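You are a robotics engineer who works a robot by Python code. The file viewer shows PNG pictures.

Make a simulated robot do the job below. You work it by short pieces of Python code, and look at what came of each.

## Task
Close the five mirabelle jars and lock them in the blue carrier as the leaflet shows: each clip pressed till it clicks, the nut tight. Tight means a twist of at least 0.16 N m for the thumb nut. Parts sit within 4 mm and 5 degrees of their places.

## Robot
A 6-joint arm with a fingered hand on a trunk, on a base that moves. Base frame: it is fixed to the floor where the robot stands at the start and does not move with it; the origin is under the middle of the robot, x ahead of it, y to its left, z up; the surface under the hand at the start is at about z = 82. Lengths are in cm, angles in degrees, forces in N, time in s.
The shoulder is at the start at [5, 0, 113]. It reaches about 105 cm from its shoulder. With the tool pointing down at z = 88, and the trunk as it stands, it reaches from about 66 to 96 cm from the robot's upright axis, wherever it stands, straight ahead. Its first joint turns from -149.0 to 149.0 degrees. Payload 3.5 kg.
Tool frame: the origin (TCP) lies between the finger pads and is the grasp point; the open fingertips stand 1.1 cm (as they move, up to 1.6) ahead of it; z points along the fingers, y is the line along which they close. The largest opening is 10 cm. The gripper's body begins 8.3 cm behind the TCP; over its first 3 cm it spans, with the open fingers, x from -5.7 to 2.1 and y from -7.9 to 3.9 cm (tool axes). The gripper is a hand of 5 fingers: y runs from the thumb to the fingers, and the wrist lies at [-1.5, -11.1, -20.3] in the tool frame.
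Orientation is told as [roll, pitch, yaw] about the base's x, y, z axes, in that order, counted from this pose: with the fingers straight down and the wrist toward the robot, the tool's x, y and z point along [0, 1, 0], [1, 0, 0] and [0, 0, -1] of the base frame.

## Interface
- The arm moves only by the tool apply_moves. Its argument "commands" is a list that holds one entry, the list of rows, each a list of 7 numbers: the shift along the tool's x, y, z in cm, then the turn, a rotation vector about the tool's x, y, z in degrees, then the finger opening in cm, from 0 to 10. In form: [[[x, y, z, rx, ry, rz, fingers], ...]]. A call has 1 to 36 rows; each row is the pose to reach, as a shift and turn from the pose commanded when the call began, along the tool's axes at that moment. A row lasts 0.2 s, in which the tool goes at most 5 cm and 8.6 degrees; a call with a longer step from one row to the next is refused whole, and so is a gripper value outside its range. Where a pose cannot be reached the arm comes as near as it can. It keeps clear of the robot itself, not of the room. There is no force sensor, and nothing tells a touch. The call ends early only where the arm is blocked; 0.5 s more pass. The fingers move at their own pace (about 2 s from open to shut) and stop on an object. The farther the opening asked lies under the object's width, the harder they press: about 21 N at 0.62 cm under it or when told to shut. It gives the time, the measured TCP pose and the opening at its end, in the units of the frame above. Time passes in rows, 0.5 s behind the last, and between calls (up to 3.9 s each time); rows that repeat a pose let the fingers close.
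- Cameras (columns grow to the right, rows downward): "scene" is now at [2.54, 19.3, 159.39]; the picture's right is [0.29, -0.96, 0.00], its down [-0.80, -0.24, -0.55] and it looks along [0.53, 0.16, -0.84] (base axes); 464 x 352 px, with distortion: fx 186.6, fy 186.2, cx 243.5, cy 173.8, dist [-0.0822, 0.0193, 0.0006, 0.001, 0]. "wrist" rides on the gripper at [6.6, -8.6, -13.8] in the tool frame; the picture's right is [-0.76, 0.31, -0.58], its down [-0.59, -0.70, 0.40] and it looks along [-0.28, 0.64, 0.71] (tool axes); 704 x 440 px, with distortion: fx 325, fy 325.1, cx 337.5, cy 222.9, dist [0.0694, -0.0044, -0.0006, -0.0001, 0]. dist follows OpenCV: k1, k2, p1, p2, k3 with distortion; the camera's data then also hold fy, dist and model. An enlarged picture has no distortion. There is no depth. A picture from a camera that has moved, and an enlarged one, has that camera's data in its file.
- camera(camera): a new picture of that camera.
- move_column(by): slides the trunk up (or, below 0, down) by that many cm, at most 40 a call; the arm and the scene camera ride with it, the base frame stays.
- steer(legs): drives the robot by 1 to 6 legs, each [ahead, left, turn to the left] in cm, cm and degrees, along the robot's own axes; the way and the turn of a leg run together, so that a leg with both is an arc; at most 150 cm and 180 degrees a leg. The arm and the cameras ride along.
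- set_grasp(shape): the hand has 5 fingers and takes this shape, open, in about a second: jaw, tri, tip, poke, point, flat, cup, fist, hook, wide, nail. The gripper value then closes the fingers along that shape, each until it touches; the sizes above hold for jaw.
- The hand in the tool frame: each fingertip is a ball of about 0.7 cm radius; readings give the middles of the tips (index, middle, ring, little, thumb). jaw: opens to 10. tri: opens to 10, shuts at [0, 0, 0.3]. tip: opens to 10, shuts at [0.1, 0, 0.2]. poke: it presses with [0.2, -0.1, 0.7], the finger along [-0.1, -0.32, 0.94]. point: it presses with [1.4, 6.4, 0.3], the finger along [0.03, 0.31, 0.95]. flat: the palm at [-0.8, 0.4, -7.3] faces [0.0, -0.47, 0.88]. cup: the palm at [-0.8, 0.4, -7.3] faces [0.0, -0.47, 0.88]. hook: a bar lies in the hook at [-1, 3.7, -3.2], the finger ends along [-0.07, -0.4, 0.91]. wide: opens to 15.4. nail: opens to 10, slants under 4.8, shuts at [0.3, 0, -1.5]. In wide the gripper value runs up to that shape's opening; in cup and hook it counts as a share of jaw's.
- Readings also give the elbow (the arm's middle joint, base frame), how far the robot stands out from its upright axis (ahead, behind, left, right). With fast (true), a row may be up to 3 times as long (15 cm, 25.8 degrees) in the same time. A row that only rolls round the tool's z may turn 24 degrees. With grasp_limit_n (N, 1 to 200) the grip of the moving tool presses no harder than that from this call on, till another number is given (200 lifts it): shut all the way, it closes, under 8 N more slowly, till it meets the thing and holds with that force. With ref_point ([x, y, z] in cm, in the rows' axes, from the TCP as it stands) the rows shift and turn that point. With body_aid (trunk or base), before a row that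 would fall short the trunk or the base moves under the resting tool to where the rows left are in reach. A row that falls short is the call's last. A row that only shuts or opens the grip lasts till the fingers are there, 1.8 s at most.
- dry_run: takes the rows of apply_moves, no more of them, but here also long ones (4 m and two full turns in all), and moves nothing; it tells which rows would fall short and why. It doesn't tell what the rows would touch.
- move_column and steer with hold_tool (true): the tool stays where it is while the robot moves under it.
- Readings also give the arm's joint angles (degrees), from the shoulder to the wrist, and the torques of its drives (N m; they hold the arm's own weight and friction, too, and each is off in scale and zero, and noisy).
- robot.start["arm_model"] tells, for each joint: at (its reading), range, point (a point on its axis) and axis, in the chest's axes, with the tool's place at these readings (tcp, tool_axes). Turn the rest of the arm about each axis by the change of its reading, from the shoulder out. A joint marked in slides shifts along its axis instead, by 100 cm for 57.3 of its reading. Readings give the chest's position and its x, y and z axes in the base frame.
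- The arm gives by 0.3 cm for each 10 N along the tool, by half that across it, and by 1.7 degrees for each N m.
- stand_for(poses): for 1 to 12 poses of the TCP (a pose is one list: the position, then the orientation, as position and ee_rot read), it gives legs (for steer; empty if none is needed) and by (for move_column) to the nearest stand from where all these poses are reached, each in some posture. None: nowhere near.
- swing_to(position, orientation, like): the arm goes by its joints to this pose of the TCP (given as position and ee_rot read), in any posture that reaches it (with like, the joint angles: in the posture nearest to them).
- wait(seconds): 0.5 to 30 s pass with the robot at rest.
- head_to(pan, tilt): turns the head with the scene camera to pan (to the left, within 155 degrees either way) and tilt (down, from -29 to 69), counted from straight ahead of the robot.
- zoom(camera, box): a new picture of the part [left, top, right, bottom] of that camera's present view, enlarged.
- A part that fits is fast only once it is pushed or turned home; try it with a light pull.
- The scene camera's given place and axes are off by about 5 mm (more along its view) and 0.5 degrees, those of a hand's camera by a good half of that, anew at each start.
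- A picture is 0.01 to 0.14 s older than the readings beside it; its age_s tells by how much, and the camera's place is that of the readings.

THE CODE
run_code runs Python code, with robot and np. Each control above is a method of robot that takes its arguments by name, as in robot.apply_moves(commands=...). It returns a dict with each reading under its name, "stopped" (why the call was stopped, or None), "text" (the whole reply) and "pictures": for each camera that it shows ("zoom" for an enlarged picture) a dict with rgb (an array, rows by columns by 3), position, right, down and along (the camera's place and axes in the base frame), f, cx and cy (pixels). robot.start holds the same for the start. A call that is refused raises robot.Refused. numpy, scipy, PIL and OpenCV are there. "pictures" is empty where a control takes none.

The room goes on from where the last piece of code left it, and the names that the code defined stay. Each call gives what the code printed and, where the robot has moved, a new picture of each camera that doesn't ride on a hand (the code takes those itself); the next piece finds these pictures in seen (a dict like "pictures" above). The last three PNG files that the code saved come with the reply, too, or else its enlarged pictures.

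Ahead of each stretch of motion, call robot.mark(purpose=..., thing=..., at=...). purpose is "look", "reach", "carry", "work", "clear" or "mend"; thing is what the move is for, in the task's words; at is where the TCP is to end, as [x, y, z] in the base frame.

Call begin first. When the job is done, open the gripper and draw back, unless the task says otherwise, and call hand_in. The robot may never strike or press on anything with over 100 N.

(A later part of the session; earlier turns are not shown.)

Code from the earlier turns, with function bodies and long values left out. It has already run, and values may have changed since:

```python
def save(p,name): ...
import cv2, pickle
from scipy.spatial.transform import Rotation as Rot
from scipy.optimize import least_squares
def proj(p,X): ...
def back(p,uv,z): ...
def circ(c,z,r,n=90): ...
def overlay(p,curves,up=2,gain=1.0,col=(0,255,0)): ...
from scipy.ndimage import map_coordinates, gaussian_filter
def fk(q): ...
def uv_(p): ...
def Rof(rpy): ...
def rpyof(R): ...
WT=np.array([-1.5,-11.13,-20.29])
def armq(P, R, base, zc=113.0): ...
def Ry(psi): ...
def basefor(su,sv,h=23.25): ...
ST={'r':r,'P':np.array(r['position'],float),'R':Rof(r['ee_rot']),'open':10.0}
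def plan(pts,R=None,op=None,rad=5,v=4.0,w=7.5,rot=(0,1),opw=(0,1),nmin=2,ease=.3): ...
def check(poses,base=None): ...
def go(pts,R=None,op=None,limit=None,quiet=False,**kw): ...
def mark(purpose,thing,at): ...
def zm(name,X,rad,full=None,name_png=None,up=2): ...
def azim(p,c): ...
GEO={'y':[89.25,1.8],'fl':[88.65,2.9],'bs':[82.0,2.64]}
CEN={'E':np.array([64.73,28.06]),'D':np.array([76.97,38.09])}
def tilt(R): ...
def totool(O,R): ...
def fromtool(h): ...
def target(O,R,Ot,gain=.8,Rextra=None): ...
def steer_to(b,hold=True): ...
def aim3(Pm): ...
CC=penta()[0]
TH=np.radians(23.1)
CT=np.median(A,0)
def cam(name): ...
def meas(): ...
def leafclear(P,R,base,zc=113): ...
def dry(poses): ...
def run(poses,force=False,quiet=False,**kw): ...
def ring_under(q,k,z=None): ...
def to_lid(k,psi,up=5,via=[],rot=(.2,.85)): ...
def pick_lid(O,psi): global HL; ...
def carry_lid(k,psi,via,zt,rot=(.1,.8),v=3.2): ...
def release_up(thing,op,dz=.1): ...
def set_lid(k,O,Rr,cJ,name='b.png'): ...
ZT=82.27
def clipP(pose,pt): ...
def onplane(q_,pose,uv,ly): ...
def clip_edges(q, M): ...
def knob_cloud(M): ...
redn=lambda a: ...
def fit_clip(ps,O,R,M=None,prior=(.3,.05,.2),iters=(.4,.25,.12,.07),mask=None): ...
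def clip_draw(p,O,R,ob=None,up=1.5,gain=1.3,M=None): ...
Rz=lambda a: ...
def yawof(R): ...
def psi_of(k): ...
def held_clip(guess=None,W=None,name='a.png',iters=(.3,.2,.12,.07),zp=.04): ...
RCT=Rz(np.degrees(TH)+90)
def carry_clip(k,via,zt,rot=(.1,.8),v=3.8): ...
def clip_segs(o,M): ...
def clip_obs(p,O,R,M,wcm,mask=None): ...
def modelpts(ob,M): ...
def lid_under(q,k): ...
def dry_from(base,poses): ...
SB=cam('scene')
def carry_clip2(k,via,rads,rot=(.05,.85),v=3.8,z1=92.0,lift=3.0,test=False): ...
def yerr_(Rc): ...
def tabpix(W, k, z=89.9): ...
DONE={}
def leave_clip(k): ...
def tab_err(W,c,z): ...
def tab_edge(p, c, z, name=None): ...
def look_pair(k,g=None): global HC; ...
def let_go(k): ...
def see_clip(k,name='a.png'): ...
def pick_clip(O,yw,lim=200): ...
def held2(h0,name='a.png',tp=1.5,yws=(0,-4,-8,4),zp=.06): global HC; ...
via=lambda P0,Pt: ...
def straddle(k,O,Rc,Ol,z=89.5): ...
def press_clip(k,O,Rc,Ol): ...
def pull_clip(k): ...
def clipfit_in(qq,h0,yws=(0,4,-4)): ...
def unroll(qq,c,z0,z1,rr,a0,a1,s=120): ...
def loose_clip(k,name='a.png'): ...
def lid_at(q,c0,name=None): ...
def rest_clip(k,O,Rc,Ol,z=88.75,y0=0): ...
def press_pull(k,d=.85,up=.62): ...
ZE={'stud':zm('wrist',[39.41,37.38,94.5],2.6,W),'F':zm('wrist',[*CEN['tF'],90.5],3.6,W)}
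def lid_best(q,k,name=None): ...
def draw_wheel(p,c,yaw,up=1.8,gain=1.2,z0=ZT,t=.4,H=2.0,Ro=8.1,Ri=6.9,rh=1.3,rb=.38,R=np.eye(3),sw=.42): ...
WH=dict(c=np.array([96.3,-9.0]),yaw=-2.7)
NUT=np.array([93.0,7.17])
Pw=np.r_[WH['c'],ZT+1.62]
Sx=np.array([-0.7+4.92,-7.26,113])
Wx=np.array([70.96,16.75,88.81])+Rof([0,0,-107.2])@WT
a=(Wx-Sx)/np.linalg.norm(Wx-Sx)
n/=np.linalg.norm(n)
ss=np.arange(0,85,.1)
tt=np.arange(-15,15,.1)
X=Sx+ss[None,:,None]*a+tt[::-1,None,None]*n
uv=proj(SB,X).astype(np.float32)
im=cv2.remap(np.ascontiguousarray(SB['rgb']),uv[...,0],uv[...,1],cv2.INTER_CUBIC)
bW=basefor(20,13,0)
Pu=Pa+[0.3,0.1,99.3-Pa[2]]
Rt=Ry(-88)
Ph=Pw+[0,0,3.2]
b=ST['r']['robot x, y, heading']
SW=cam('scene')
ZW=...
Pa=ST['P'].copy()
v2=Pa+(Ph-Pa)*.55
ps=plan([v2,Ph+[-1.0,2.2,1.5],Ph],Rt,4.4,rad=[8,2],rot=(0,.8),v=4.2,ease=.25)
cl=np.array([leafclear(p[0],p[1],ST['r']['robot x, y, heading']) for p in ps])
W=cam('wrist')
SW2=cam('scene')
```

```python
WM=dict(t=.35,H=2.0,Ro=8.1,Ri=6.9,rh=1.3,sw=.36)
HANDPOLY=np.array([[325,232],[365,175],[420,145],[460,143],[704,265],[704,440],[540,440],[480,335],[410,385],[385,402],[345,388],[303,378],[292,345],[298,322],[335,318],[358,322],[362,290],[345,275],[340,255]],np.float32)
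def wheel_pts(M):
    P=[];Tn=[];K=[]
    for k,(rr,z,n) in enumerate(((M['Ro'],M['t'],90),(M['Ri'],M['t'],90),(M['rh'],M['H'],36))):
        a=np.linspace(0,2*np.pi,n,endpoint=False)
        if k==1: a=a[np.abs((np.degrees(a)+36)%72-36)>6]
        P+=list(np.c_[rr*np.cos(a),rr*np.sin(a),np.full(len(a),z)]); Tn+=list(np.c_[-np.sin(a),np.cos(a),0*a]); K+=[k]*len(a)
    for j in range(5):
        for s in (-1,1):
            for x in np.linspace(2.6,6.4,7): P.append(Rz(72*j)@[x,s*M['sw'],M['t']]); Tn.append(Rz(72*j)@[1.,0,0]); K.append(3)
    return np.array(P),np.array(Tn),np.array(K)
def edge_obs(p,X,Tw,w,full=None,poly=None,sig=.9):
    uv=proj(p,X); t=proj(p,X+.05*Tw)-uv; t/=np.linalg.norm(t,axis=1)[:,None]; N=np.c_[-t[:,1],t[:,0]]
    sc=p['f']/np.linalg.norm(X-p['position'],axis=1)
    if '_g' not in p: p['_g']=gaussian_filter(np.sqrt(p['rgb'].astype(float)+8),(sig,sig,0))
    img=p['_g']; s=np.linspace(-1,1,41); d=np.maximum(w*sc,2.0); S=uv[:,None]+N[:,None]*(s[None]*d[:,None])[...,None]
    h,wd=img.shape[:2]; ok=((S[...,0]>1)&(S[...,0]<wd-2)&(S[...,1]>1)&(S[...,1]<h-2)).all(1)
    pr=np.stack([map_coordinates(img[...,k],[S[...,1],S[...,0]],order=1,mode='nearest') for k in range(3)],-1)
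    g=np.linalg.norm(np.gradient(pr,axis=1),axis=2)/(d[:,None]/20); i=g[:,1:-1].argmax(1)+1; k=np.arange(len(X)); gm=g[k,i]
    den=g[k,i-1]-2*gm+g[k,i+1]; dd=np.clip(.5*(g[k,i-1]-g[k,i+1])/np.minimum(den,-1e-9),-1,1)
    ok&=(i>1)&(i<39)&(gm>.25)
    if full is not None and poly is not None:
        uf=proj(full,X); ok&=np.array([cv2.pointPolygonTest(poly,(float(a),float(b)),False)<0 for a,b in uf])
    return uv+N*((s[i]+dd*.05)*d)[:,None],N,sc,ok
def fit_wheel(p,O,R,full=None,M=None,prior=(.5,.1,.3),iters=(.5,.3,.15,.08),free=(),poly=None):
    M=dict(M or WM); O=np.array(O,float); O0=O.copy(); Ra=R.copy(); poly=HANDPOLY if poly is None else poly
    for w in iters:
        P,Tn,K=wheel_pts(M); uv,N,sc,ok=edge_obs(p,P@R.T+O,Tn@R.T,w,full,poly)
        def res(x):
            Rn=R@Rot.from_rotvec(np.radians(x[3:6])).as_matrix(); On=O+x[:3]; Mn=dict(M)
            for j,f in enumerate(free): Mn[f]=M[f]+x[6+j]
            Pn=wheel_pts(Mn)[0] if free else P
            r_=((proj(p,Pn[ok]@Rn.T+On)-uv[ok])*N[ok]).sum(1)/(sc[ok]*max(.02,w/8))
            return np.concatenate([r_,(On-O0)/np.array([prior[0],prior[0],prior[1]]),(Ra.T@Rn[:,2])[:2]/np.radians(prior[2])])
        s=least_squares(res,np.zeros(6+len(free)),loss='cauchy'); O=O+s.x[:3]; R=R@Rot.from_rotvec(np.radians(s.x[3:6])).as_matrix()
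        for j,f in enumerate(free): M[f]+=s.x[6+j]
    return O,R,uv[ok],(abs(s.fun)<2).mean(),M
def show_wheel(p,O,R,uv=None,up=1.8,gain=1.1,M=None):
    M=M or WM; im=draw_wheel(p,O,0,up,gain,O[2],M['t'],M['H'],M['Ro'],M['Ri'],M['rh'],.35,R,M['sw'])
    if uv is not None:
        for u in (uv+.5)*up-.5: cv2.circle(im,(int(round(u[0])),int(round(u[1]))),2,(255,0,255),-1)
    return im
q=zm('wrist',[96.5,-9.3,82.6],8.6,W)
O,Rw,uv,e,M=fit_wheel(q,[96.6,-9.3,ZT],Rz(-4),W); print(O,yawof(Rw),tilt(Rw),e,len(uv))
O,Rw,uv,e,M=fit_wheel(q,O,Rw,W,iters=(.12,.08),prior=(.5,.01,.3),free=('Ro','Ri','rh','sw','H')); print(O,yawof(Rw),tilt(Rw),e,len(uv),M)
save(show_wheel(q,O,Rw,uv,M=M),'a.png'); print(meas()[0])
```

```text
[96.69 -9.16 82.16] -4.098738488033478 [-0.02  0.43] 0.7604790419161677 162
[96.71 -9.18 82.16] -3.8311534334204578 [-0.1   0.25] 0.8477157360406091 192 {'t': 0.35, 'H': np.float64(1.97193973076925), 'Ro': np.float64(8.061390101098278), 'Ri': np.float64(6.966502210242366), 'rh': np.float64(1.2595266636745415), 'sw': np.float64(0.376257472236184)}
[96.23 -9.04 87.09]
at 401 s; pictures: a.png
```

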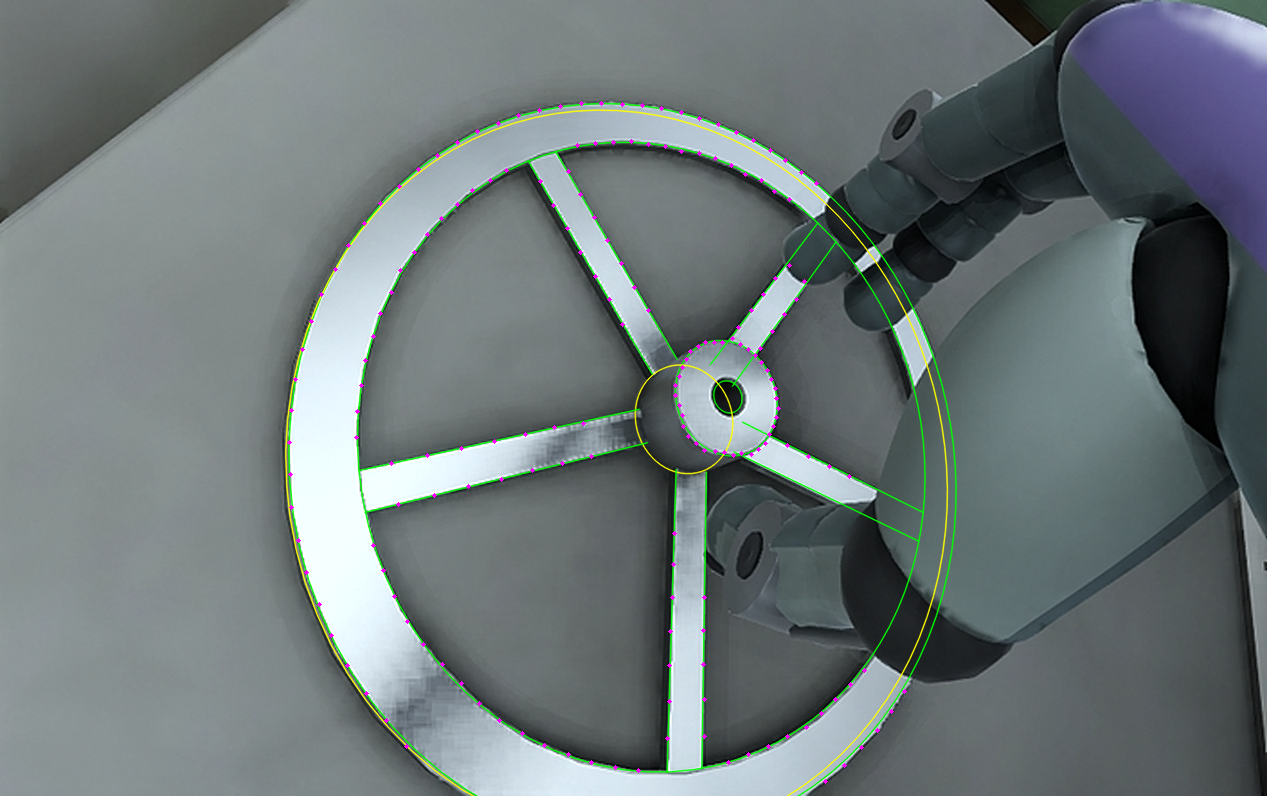

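```python
WM=dict(M); Ow,Rw0=O.copy(),Rw.copy()
Rt=Ry(-88); Pm=np.r_[O[:2]-(Rt@np.array([-.03,-.12,0]))[:2],O[2]+1.55]; Pt=aim3(Pm); print(Pt,armq(Pt,Rt,ST['r']['robot x, y, heading']),leafclear(Pt,Rt,ST['r']['robot x, y, heading']))
mark('reach','wheel',Pt)
ps=plan([Pt+[0,0,1.8],Pt],Rt,v=1.2,rad=.5); ps+=[(ps[-1][0],ps[-1][1],ps[-1][2]),(ps[-1][0],ps[-1][1],0.0),(ps[-1][0],ps[-1][1],0.0)]
r=run(ps,grasp_limit_n=14); print(r['fingertips'])
def held_wheel(h=None,name='a.png',prior=(.4,.15,3),iters=(.4,.25,.15,.08)):
    global HW
    W=cam('wrist'); P,R=meas(); q=zm('wrist',P+[0,0,-1.3],8.6,W)
    O,Rw=fromtool(h or HW); O,Rw,uv,e,M=fit_wheel(q,O,Rw,W,prior=prior,iters=iters)
    HW=totool(O,Rw); ye=(yawof(Rw)-np.degrees(TH)-180+36)%72-36
    print('wheel',O,'yaw',round(yawof(Rw),1),'err',round(ye,1),'tilt',tilt(Rw),round(e,2),len(uv),'in tool',HW[0],'tilt in tool',np.round(np.degrees(HW[1][:2,2]),1))
    if name: save(show_wheel(q,O,Rw,uv),name)
    return O,Rw,q,W,ye
O,Rw,q,W,ye=held_wheel(totool(Ow,Rw0))
```

```text
[96.86 -9.24 83.71] (np.float64(80.10314783216738), np.float64(-62.01023693053253), np.float64(-31.80321685470111), np.float64(60.4673032457522)) (np.float64(7.421989720181715), np.float64(26.466049373680253))
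t 403.4 pos [96.94, -9.29, 83.87] rot [0.0, -0.1, -64.7] open 1.97 | cmd [96.86 -9.24 83.71] [  0.    0.  -64.9] | stop None q [14.1, 83.7, 0.0, 18.3, -31.8, -61.9, 60.3] tq [-0.45, 21.45, -0.24, -3.98, -0.43, 0.32, -0.11] zc 113.04
[[0.86, 1.58, 0.38], [-0.91, 1.74, 0.41], [-2.35, -1.64, -4.12], [-3.27, -1.6, -4.91], [0.0, -1.94, 0.34]]
wheel [96.78 -9.31 82.23] yaw -3.7 err 9.2 tilt [-0.24  0.32] 0.88 156 in tool [-0.05 -0.04  1.63] tilt in tool [-0.  -0.3]
at 403 s; pictures: scene, a.png
```

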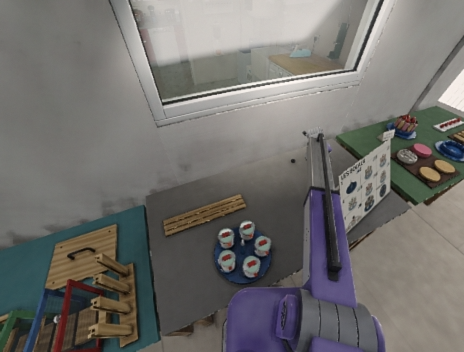

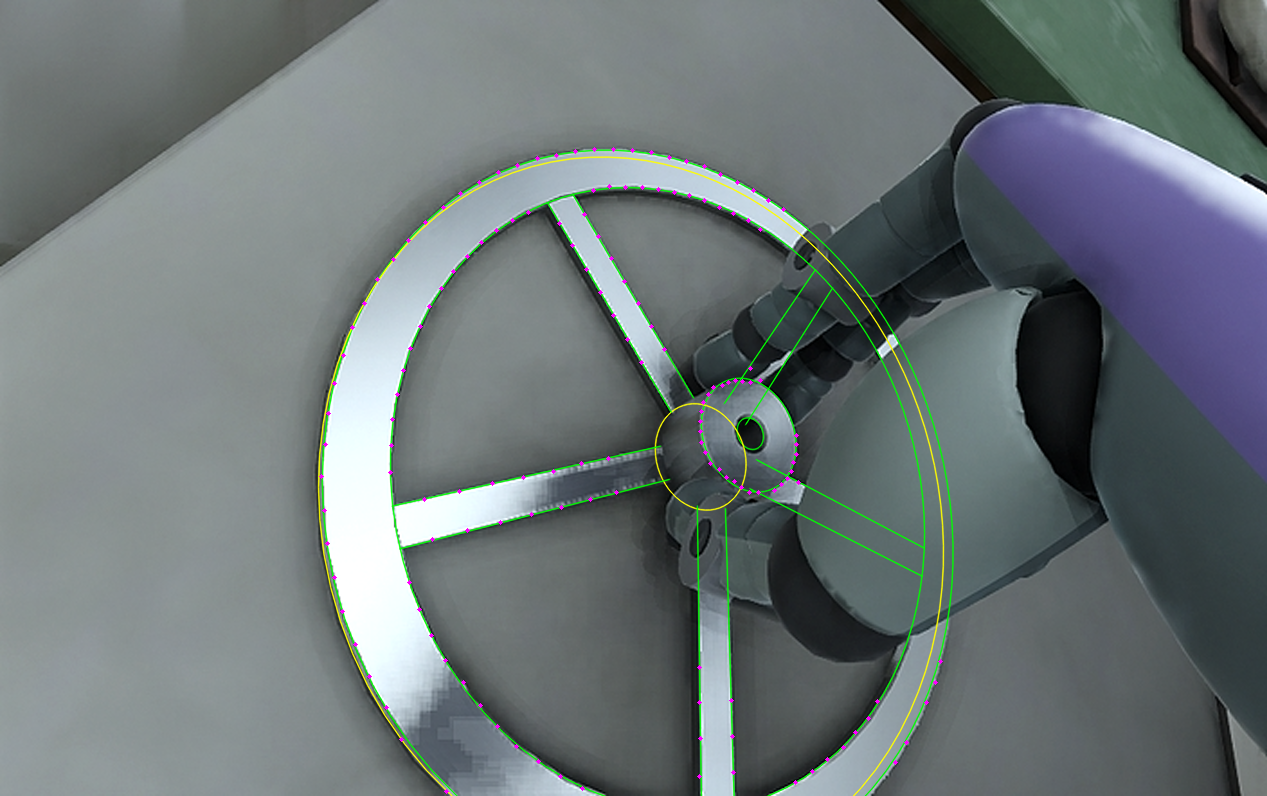

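```python
Pa=ST['P'].copy(); STUD=np.array([39.41,37.38])
bP=basefor(-9.5,13,0); x_,y_,h_=ST['r']['robot x, y, heading']; dB=np.array([bP[0]-x_,bP[1]-y_,0])
Rt=Rz(72-ye)@ST['R']; print(rpyof(Rt))
Pe=np.r_[STUD,94.3]; Pm=np.r_[STUD,100.0]-dB
print(np.round(armq(Pe,Rt,bP),1),np.round(armq(Pm,Rt,[x_,y_,h_]),1))
mark('carry','wheel',Pe)
ps=plan([Pa+[0,0,4.5],Pm+(Pa-Pm)*[.5,.5,.3],Pm],Rt,rad=[3,8],rot=(.2,.95),v=3.4,ease=.3)
cl=np.array([leafclear(p[0],p[1],ST['r']['robot x, y, heading']) for p in ps])
print(len(ps),check(ps),cl[:,0].min(),'u max',max(uv_(p[0][:2])[0] for p in ps))
for p in ps[:9]: print(np.round(uv_(p[0][:2]),1),round(p[0][2],1))
assert cl[:,0].min()>7.2
r=run(ps)
O,Rw,q,W,ye=held_wheel()
```

```text
[ 0.    0.   -2.05]
[ 50.7 -62.4 -23.4  41.4] [ 51.2 -68.3 -22.3  38.6]
28 (np.True_, array([ 50.84, -68.85, -32.35,  35.24]), array([ 80.06, -62.27, -20.5 ,  62.72])) 7.366672488559875 u max 85.47007021900927
[ 85.5 -46.5] 84.2
[ 85.5 -46.5] 85.0
[ 85.5 -46.4] 86.3
[ 85.4 -45.6] 87.8
[ 85.3 -43.8] 88.8
[ 85.1 -41.4] 89.3
[ 84.9 -38.6] 89.9
[ 84.7 -35.4] 90.5
[ 84.4 -32.2] 91.2
t 409.8 pos [66.77, 49.2, 100.08] rot [-0.1, 0.0, -2.1] open 1.94 | cmd [ 66.89  49.11 100.  ] [ 0.    0.   -2.05] | stop None q [-34.0, 98.4, 0.0, 1.7, -22.4, -68.6, 38.6] tq [-0.41, 15.7, -0.33, 4.16, -0.59, 0.96, -0.08] zc 113.11
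wheel [66.63 48.95 98.6 ] yaw 60.5 err 1.4 tilt [ 1.36 -1.45] 0.72 139 in tool [-0.1  -0.11  1.55] tilt in tool [-1.5  1.5]
at 410 s; pictures: scene, a.png
```

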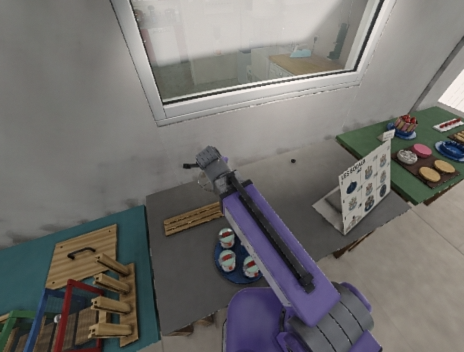

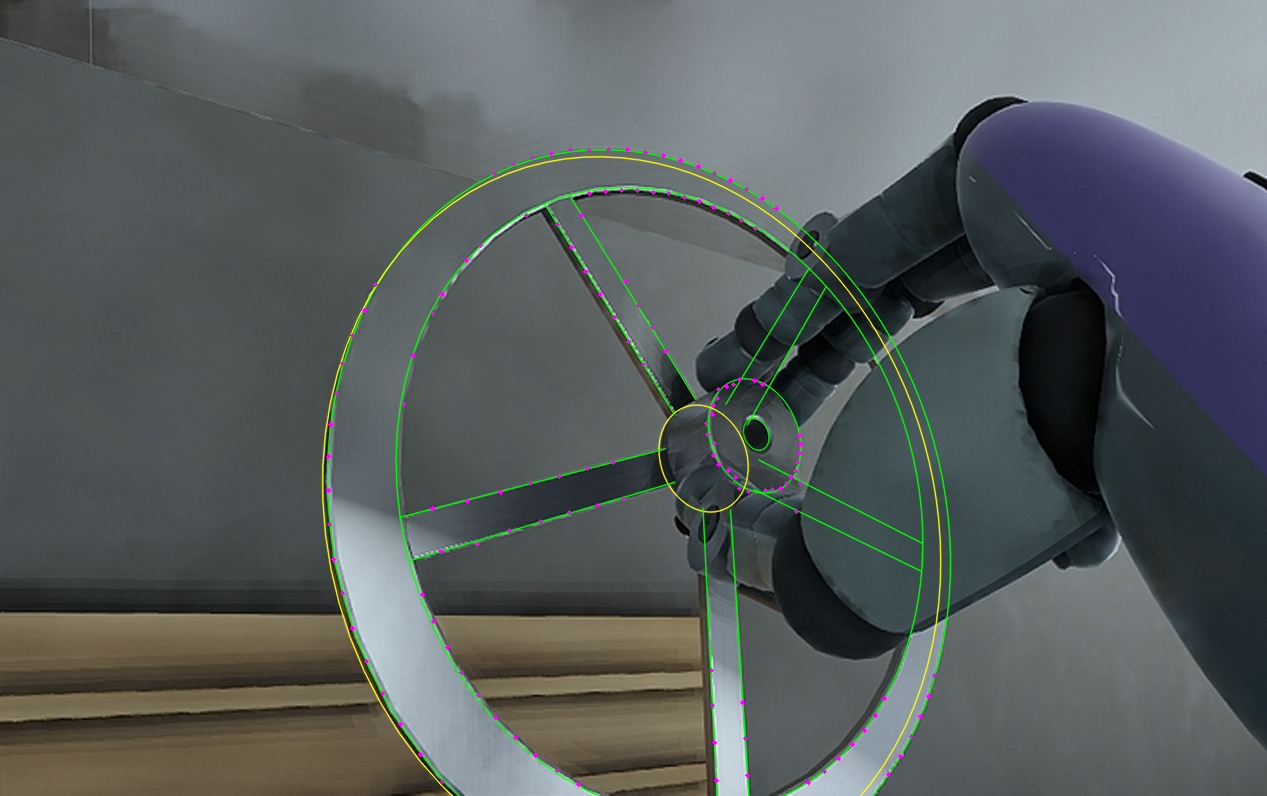

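```python
r=steer_to(bP,hold=False); ST['open']=0
O,Rw,q,W,ye=held_wheel()
qs=zm('wrist',[*STUD,95.0],3.0,W); 
save(overlay(qs,[circ(STUD,92.63,.85,40),circ(STUD,96.4,.3,20)],1.8,1.3),'b.png')
SP=cam('scene'); qsc=zm('scene',[*STUD,96],5,SP); save(overlay(qsc,[circ(STUD,92.63,.85,40),circ(STUD,96.4,.3,20),circ(O,O[2],1.26,40)],2.2,1.2),'c.png')
```

```text
t: 412.1
position: [39.43, 37.48, 99.9]
ee_rot: [-0.1, 0.0, -2.0]
opening: 1.86
shape: tri
fingertips: [[0.8, 1.46, 0.29], [-0.93, 1.61, 0.38], [-2.33, -1.97, -5.4], [-3.11, -1.74, -6.22], [0.04, -1.56, 0.19]]
joint angles: [-34.0, 98.4, 0.0, 1.7, -22.4, -68.5, 38.5]
joint torques: [-0.19, 17.07, -0.17, 4.03, -0.53, 0.91, -0.05]
elbow: [19.77, 30.8, 119.07]
trunk travel left (down, up): [-62.5, 8.5]
robot x, y, heading: [-18.78, 8.1, -0.1]
stands out: [63.3, 33.5, 38.3, 31.0]
chest position: [-18.69, 8.2, 112.94]
chest axes: [[1.0, -0.0021, -0.0006], [0.0021, 1.0, -0.0014], [0.0006, 0.0014, 1.0]]
head pan, tilt: [0.1, 48.0]
wheel [39.32 37.14 98.31] yaw 60.6 err 1.5 tilt [ 1.38 -1.21] 0.68 129 in tool [-0.16 -0.06  1.64] tilt in tool [-1.3  1.4]
at 412 s; pictures: scene, a.png, b.png, c.png
```

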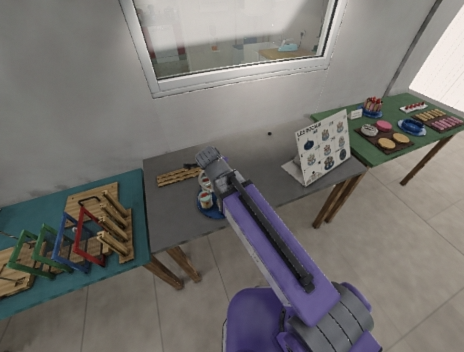

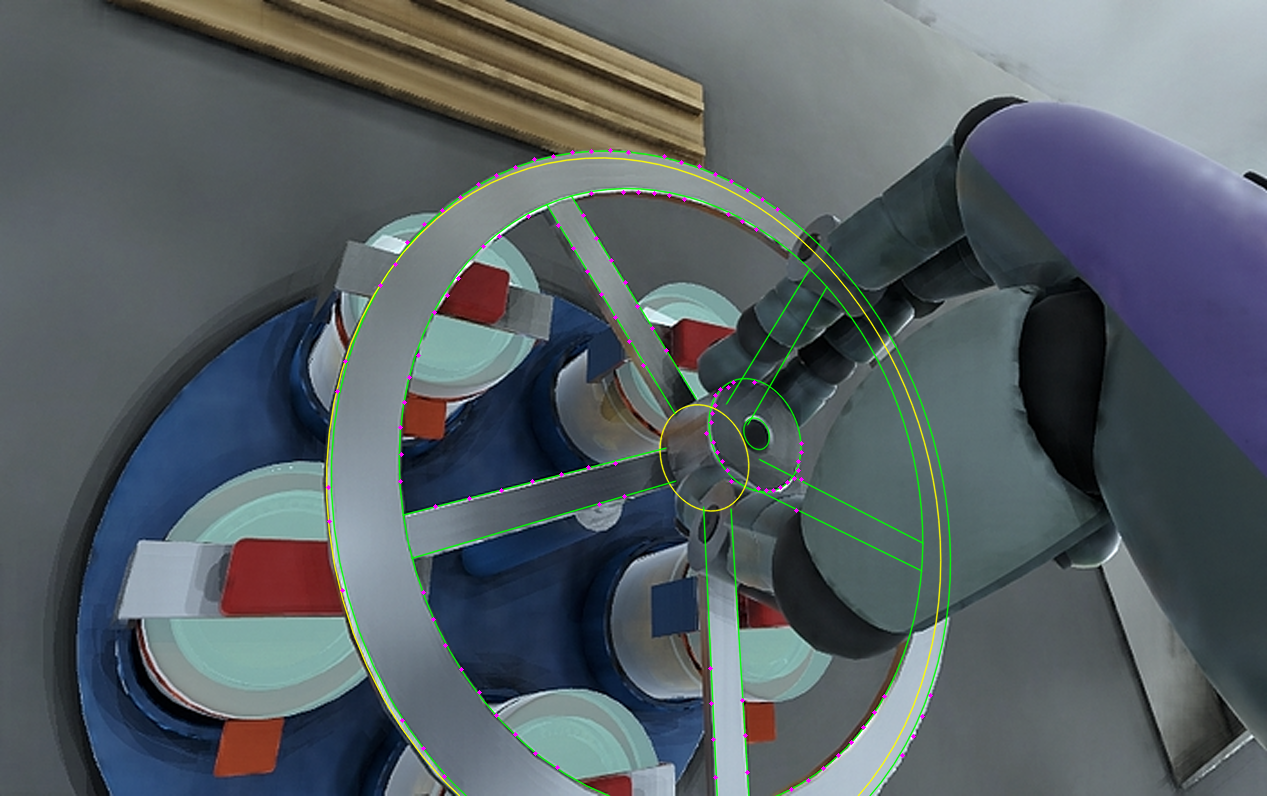

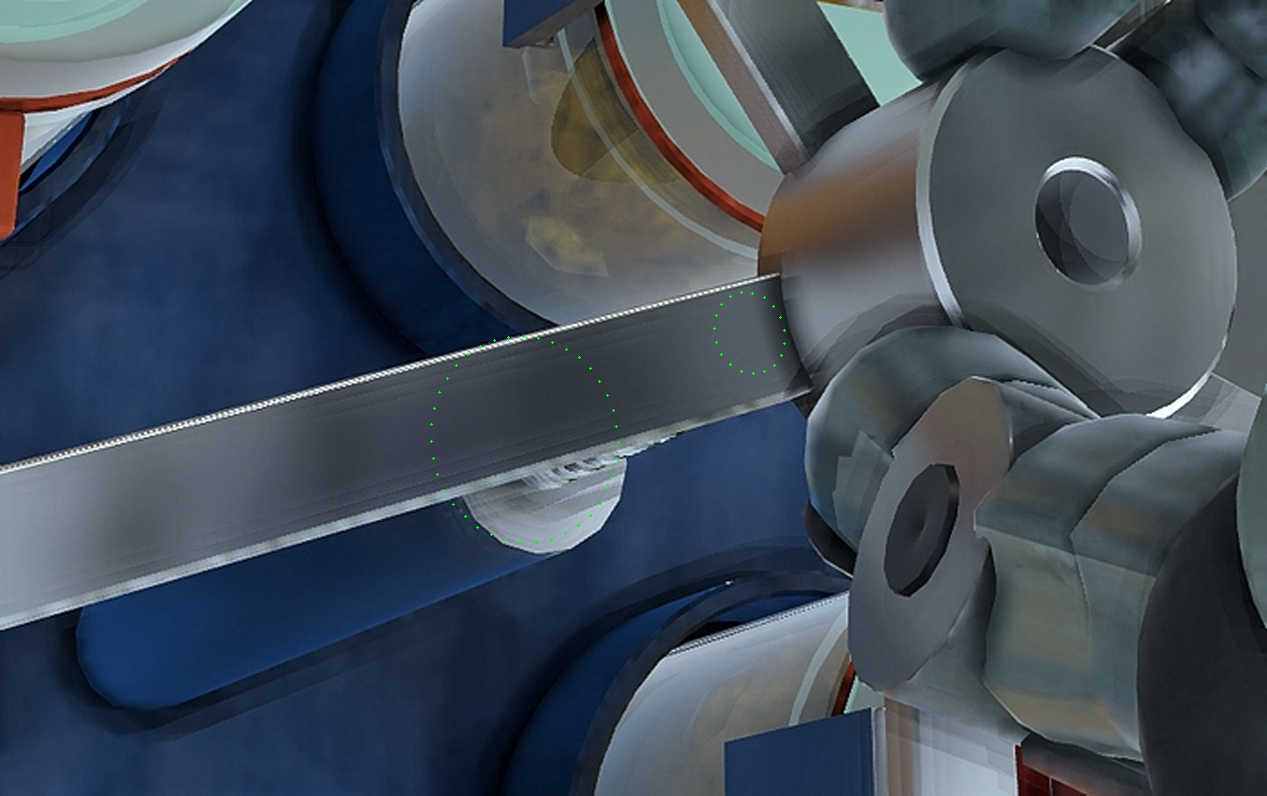

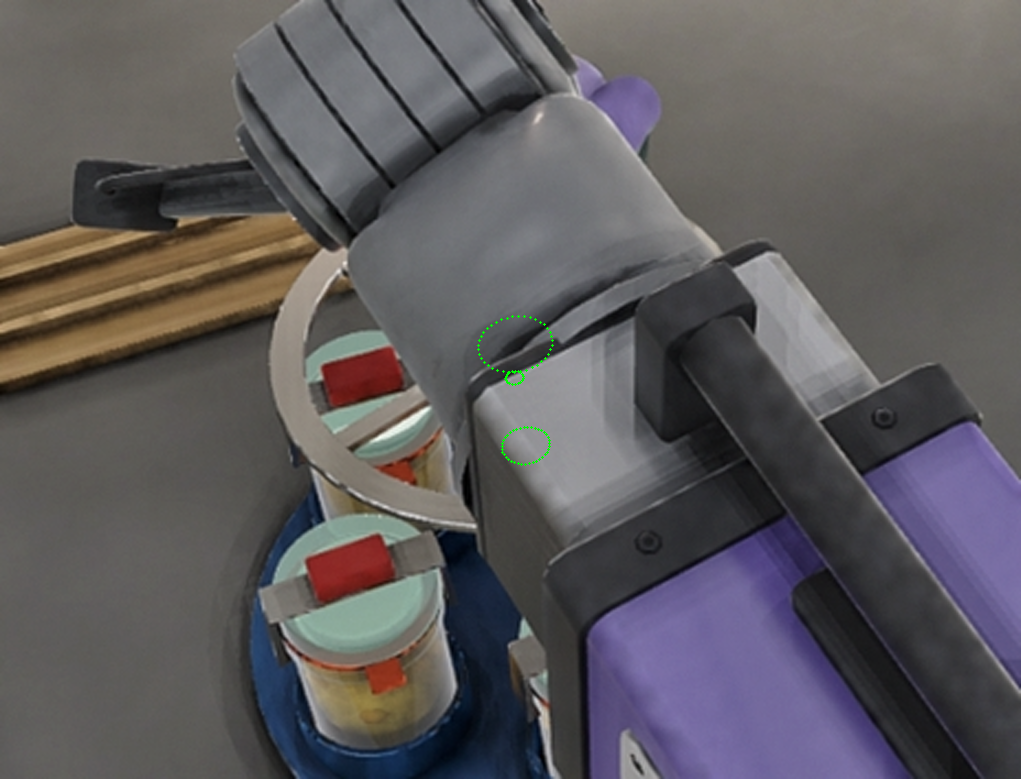

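```python
print(GEO)
def arcfit(p,c,z,r,angs,w=(.3,.12,.06),name=None):
    c=np.array(c[:2],float)
    for ww in w:
        a=np.radians(angs); X=np.c_[c[0]+r*np.cos(a),c[1]+r*np.sin(a),np.full(len(a),z)]; uv,N,sc,ok=edge_obs(p,X,np.c_[-np.sin(a),np.cos(a),0*a],ww,sig=1.2)
        Pq=back(p,uv[ok],z)[:,:2]; s=least_squares(lambda x:(np.linalg.norm(Pq-x,axis=1)-r)/.02,c,loss='cauchy'); c=s.x
    s2=least_squares(lambda x:(np.linalg.norm(Pq-x[:2],axis=1)-x[2])/.02,np.r_[c,r],loss='cauchy')
    return c,s2.x,uv[ok],(abs(s.fun)<2).mean()
az=azim(qs,STUD); print('azimuth',az)
c1,f1,uv1,e1=arcfit(qs,STUD+[.0,-.15],92.63,.85,az+np.linspace(45,180,40)); print('post top',c1,f1,e1,len(uv1))
c2,f2,uv2,e2=arcfit(qs,c1,82.9,.85,az+np.linspace(-30,70,30),w=(.4,.2,.1)); print('post foot',c2,f2,e2,len(uv2))
im=overlay(qs,[circ(c1,92.63,.85,60),circ(c1,82.9,.85,60),circ(c1,96.4,.3,30),circ(O,O[2],1.26,60)],1.8,1.3)
for u in (np.r_[uv1,uv2]+.5)*1.8-.5: cv2.circle(im,(int(round(u[0])),int(round(u[1]))),2,(255,0,255),-1)
save(im,'a.png')
qL=zm('wrist',[*CEN['tL'],91],4,W)
Oc,Rc,ob,e=fit_clip(qL,DONE.get('L',([34.51,43.06,88.8],RCT))[0],RCT,prior=(.5,.3,.2),iters=(.3,.2,.12,.07),mask=lambda P,K:(P[:,0]>-.3)); print('clip L',Oc,yerr_(Rc),e,len(ob[0]['P'])); save(clip_draw(qL,Oc,Rc,ob[0],1.5),'b.png')
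# the same post in the earlier, free view
c3,f3,uv3,e3=arcfit(ZE['stud'],STUD,92.63,.85,azim(ZE['stud'],STUD)+np.linspace(-130,130,60)); print('earlier',c3,f3,e3)
save(overlay(ZE['stud'],[circ(c3,92.63,.85,60),circ(c3,96.4,.3,30),circ(c3,96.4,.22,30)],1.5,1.2),'c.png')
```

```text
{'y': [np.float64(89.36647727206147), np.float64(1.8020333023350321)], 'fl': [np.float64(88.84317246964882), np.float64(2.895163828584299)], 'bs': [np.float64(82.40729640636482), np.float64(2.676909708012498)], 'si': [np.float64(84.92327895752832), np.float64(2.842853094388591)], 'ro': [np.float64(83.78643448189048), np.float64(2.8992475226336696)], 'y2': [np.float64(90.23474860495475), np.float64(1.8117918373538282)], 'fl2': [np.float64(89.7114438025421), np.float64(2.895163828584299)], 'lt': [83.35, 2.85]}
azimuth 140.85380890919058
post top [39.38 37.26] [39.35 37.2   0.79] 1.0 33
post foot [39.44 37.18] [39.33 37.21  0.76] 1.0 30
clip L [34.57 43.   88.45] 1.5666749934757433 1.0 34
earlier [39.51 37.35] [39.46 37.39  0.8 ] 0.8043478260869565
at 412 s; pictures: a.png, b.png, c.png
```

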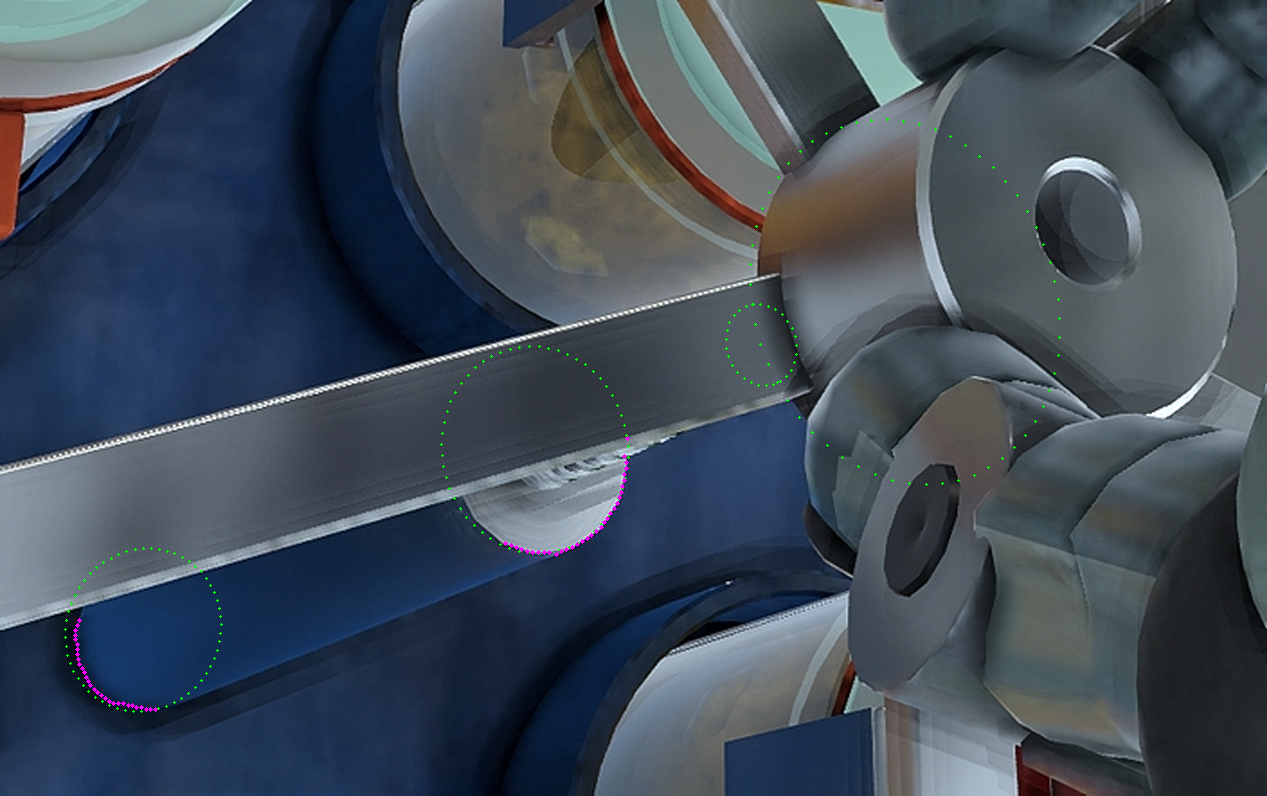

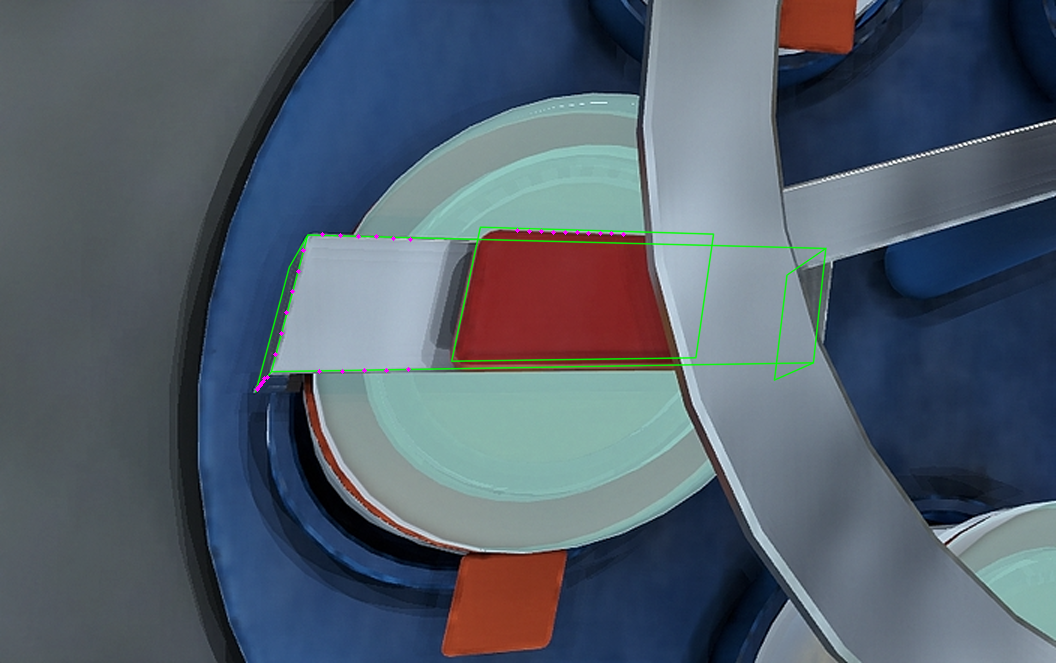

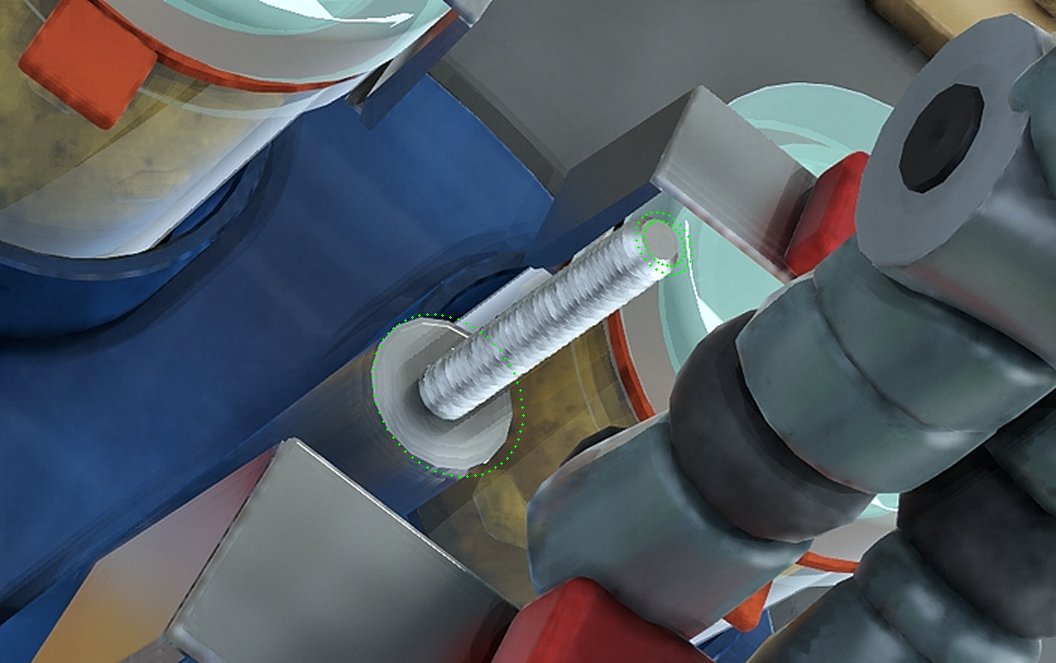

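```python
def post_axis(W,c0,name='b.png',O=None,a1=(45,180),a2=(-30,70)):
    qs=zm('wrist',[*c0[:2],91.5],3.2,W); az=azim(qs,c0)
    c1,f1,uv1,e1=arcfit(qs,c0,92.63,.79,az+np.linspace(*a1,40),w=(.25,.12,.06))
    try: c2,f2,uv2,e2=arcfit(qs,c1,82.9,.77,az+np.linspace(*a2,30),w=(.3,.2,.1))
    except Exception: c2,f2,uv2,e2=c1,0,np.zeros((0,2)),0
    print('post top',c1,f1,round(e1,2),len(uv1),'foot',c2,round(e2,2),len(uv2))
    im=overlay(qs,[circ(c1,92.63,.79,60),circ(c1,82.9,.77,60),circ(c1,96.4,.3,30)]+([circ(O,O[2],1.26,60)] if O is not None else []),1.8,1.3)
    for u in (np.r_[uv1,uv2]+.5)*1.8-.5: cv2.circle(im,(int(round(u[0])),int(round(u[1]))),2,(255,0,255),-1)
    save(im,name); return c1,c2
STUD=np.array([39.35,37.21])
Pt,Rt=target(O,Rw,[*STUD,96.7],gain=1.0,Rextra=Rz(-ye)); mark('carry','wheel',Pt-[0,0,4])
r=run(plan([Pt],Rt,v=.6,rot=(0,.7)))
O,Rw,q,W,ye=held_wheel(prior=(.2,.06,1.5),iters=(.25,.15,.08))
c1,c2=post_axis(W,STUD,O=O)
```

```text
t 413.4 pos [39.44, 37.56, 98.4] rot [-1.4, -1.3, -3.4] open 1.86 | cmd [39.43 37.58 98.29] [-1.27 -1.42 -3.5 ] | stop None q [-35.0, 96.3, 0.0, 1.7, -25.5, -67.3, 41.7] tq [0.51, 15.9, 0.04, 2.89, -0.55, 0.96, -0.11] zc 112.94
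wheel [39.45 37.25 96.83] yaw 59.0 err -0.1 tilt [0.21 0.19] 0.69 129 in tool [-0.12 -0.07  1.59] tilt in tool [-1.2  1.5]
post top [39.56 37.17] [39.54 37.15  0.77] 1.0 36 foot [39.56 37.19] 1.0 30
at 413 s; pictures: scene, a.png, b.png
```

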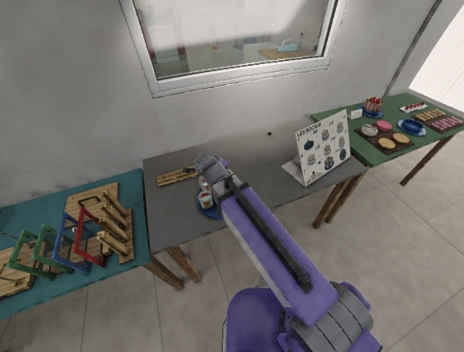

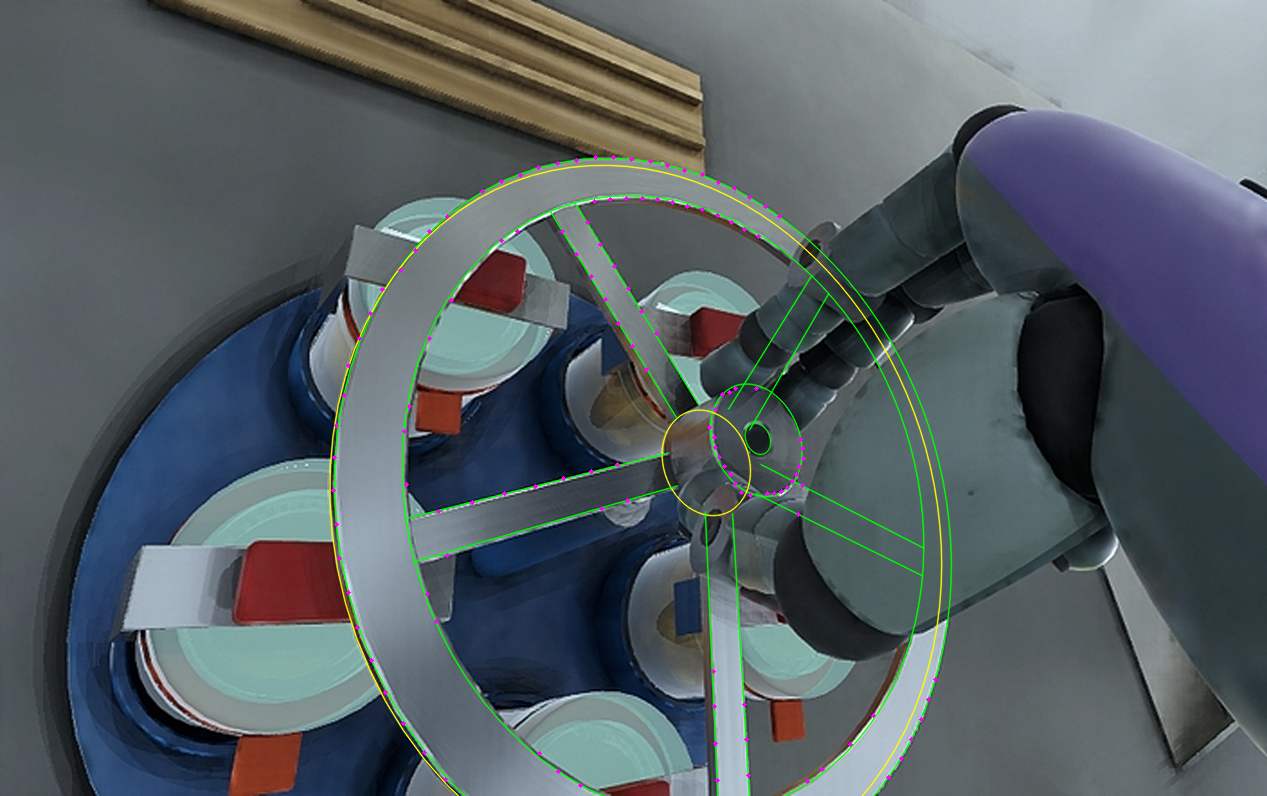

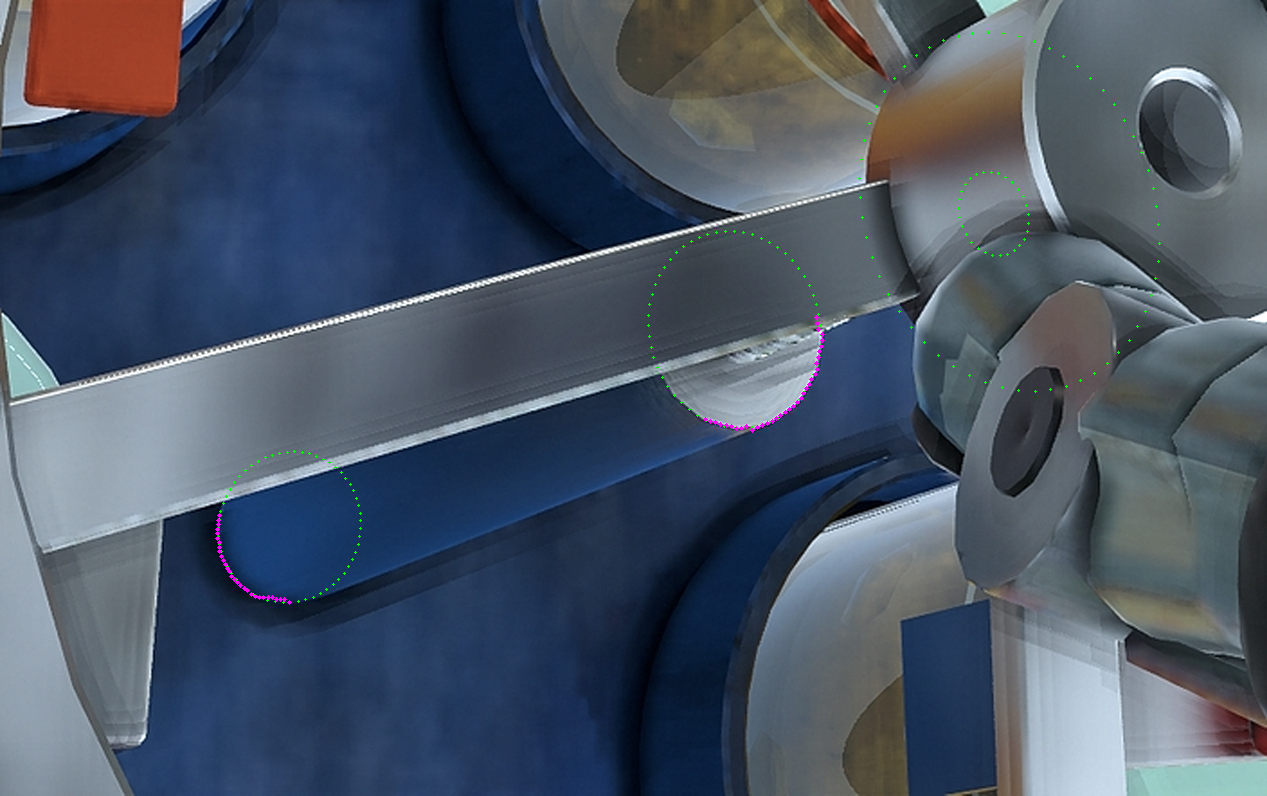

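```python
Pa=ST['P'].copy(); d=np.array([.07,-.05,0]); Ra=ST['R']; mark('carry','wheel',Pa+d-[0,0,4.2])
r=run([(Pa+d-[0,0,z],Ra,0) for z in (.1,.3,.5,.7,.85)])
O,Rw,q,W,ye=held_wheel(prior=(.2,.1,1.5),iters=(.25,.15,.08))
c1,c2=post_axis(W,c1,O=O)
```

```text
t 415.0 pos [39.42, 37.54, 97.63] rot [-1.3, -1.3, -3.4] open 1.78 | cmd [39.5  37.53 97.44] [-1.27 -1.42 -3.5 ] | stop None q [-34.9, 95.4, 0.0, 1.6, -25.6, -66.4, 42.1] tq [1.58, 15.46, 0.37, 2.46, -0.98, 0.8, -0.18] zc 112.94
wheel [39.31 37.39 95.94] yaw 61.3 err 2.2 tilt [-1.11 -2.13] 0.66 138 in tool [-0.07 -0.12  1.65] tilt in tool [-3.5  0.3]
post top [39.31 37.35] [39.31 37.35  0.78] 0.97 34 foot [39.32 37.36] 0.88 25
at 415 s; pictures: scene, a.png, b.png
```

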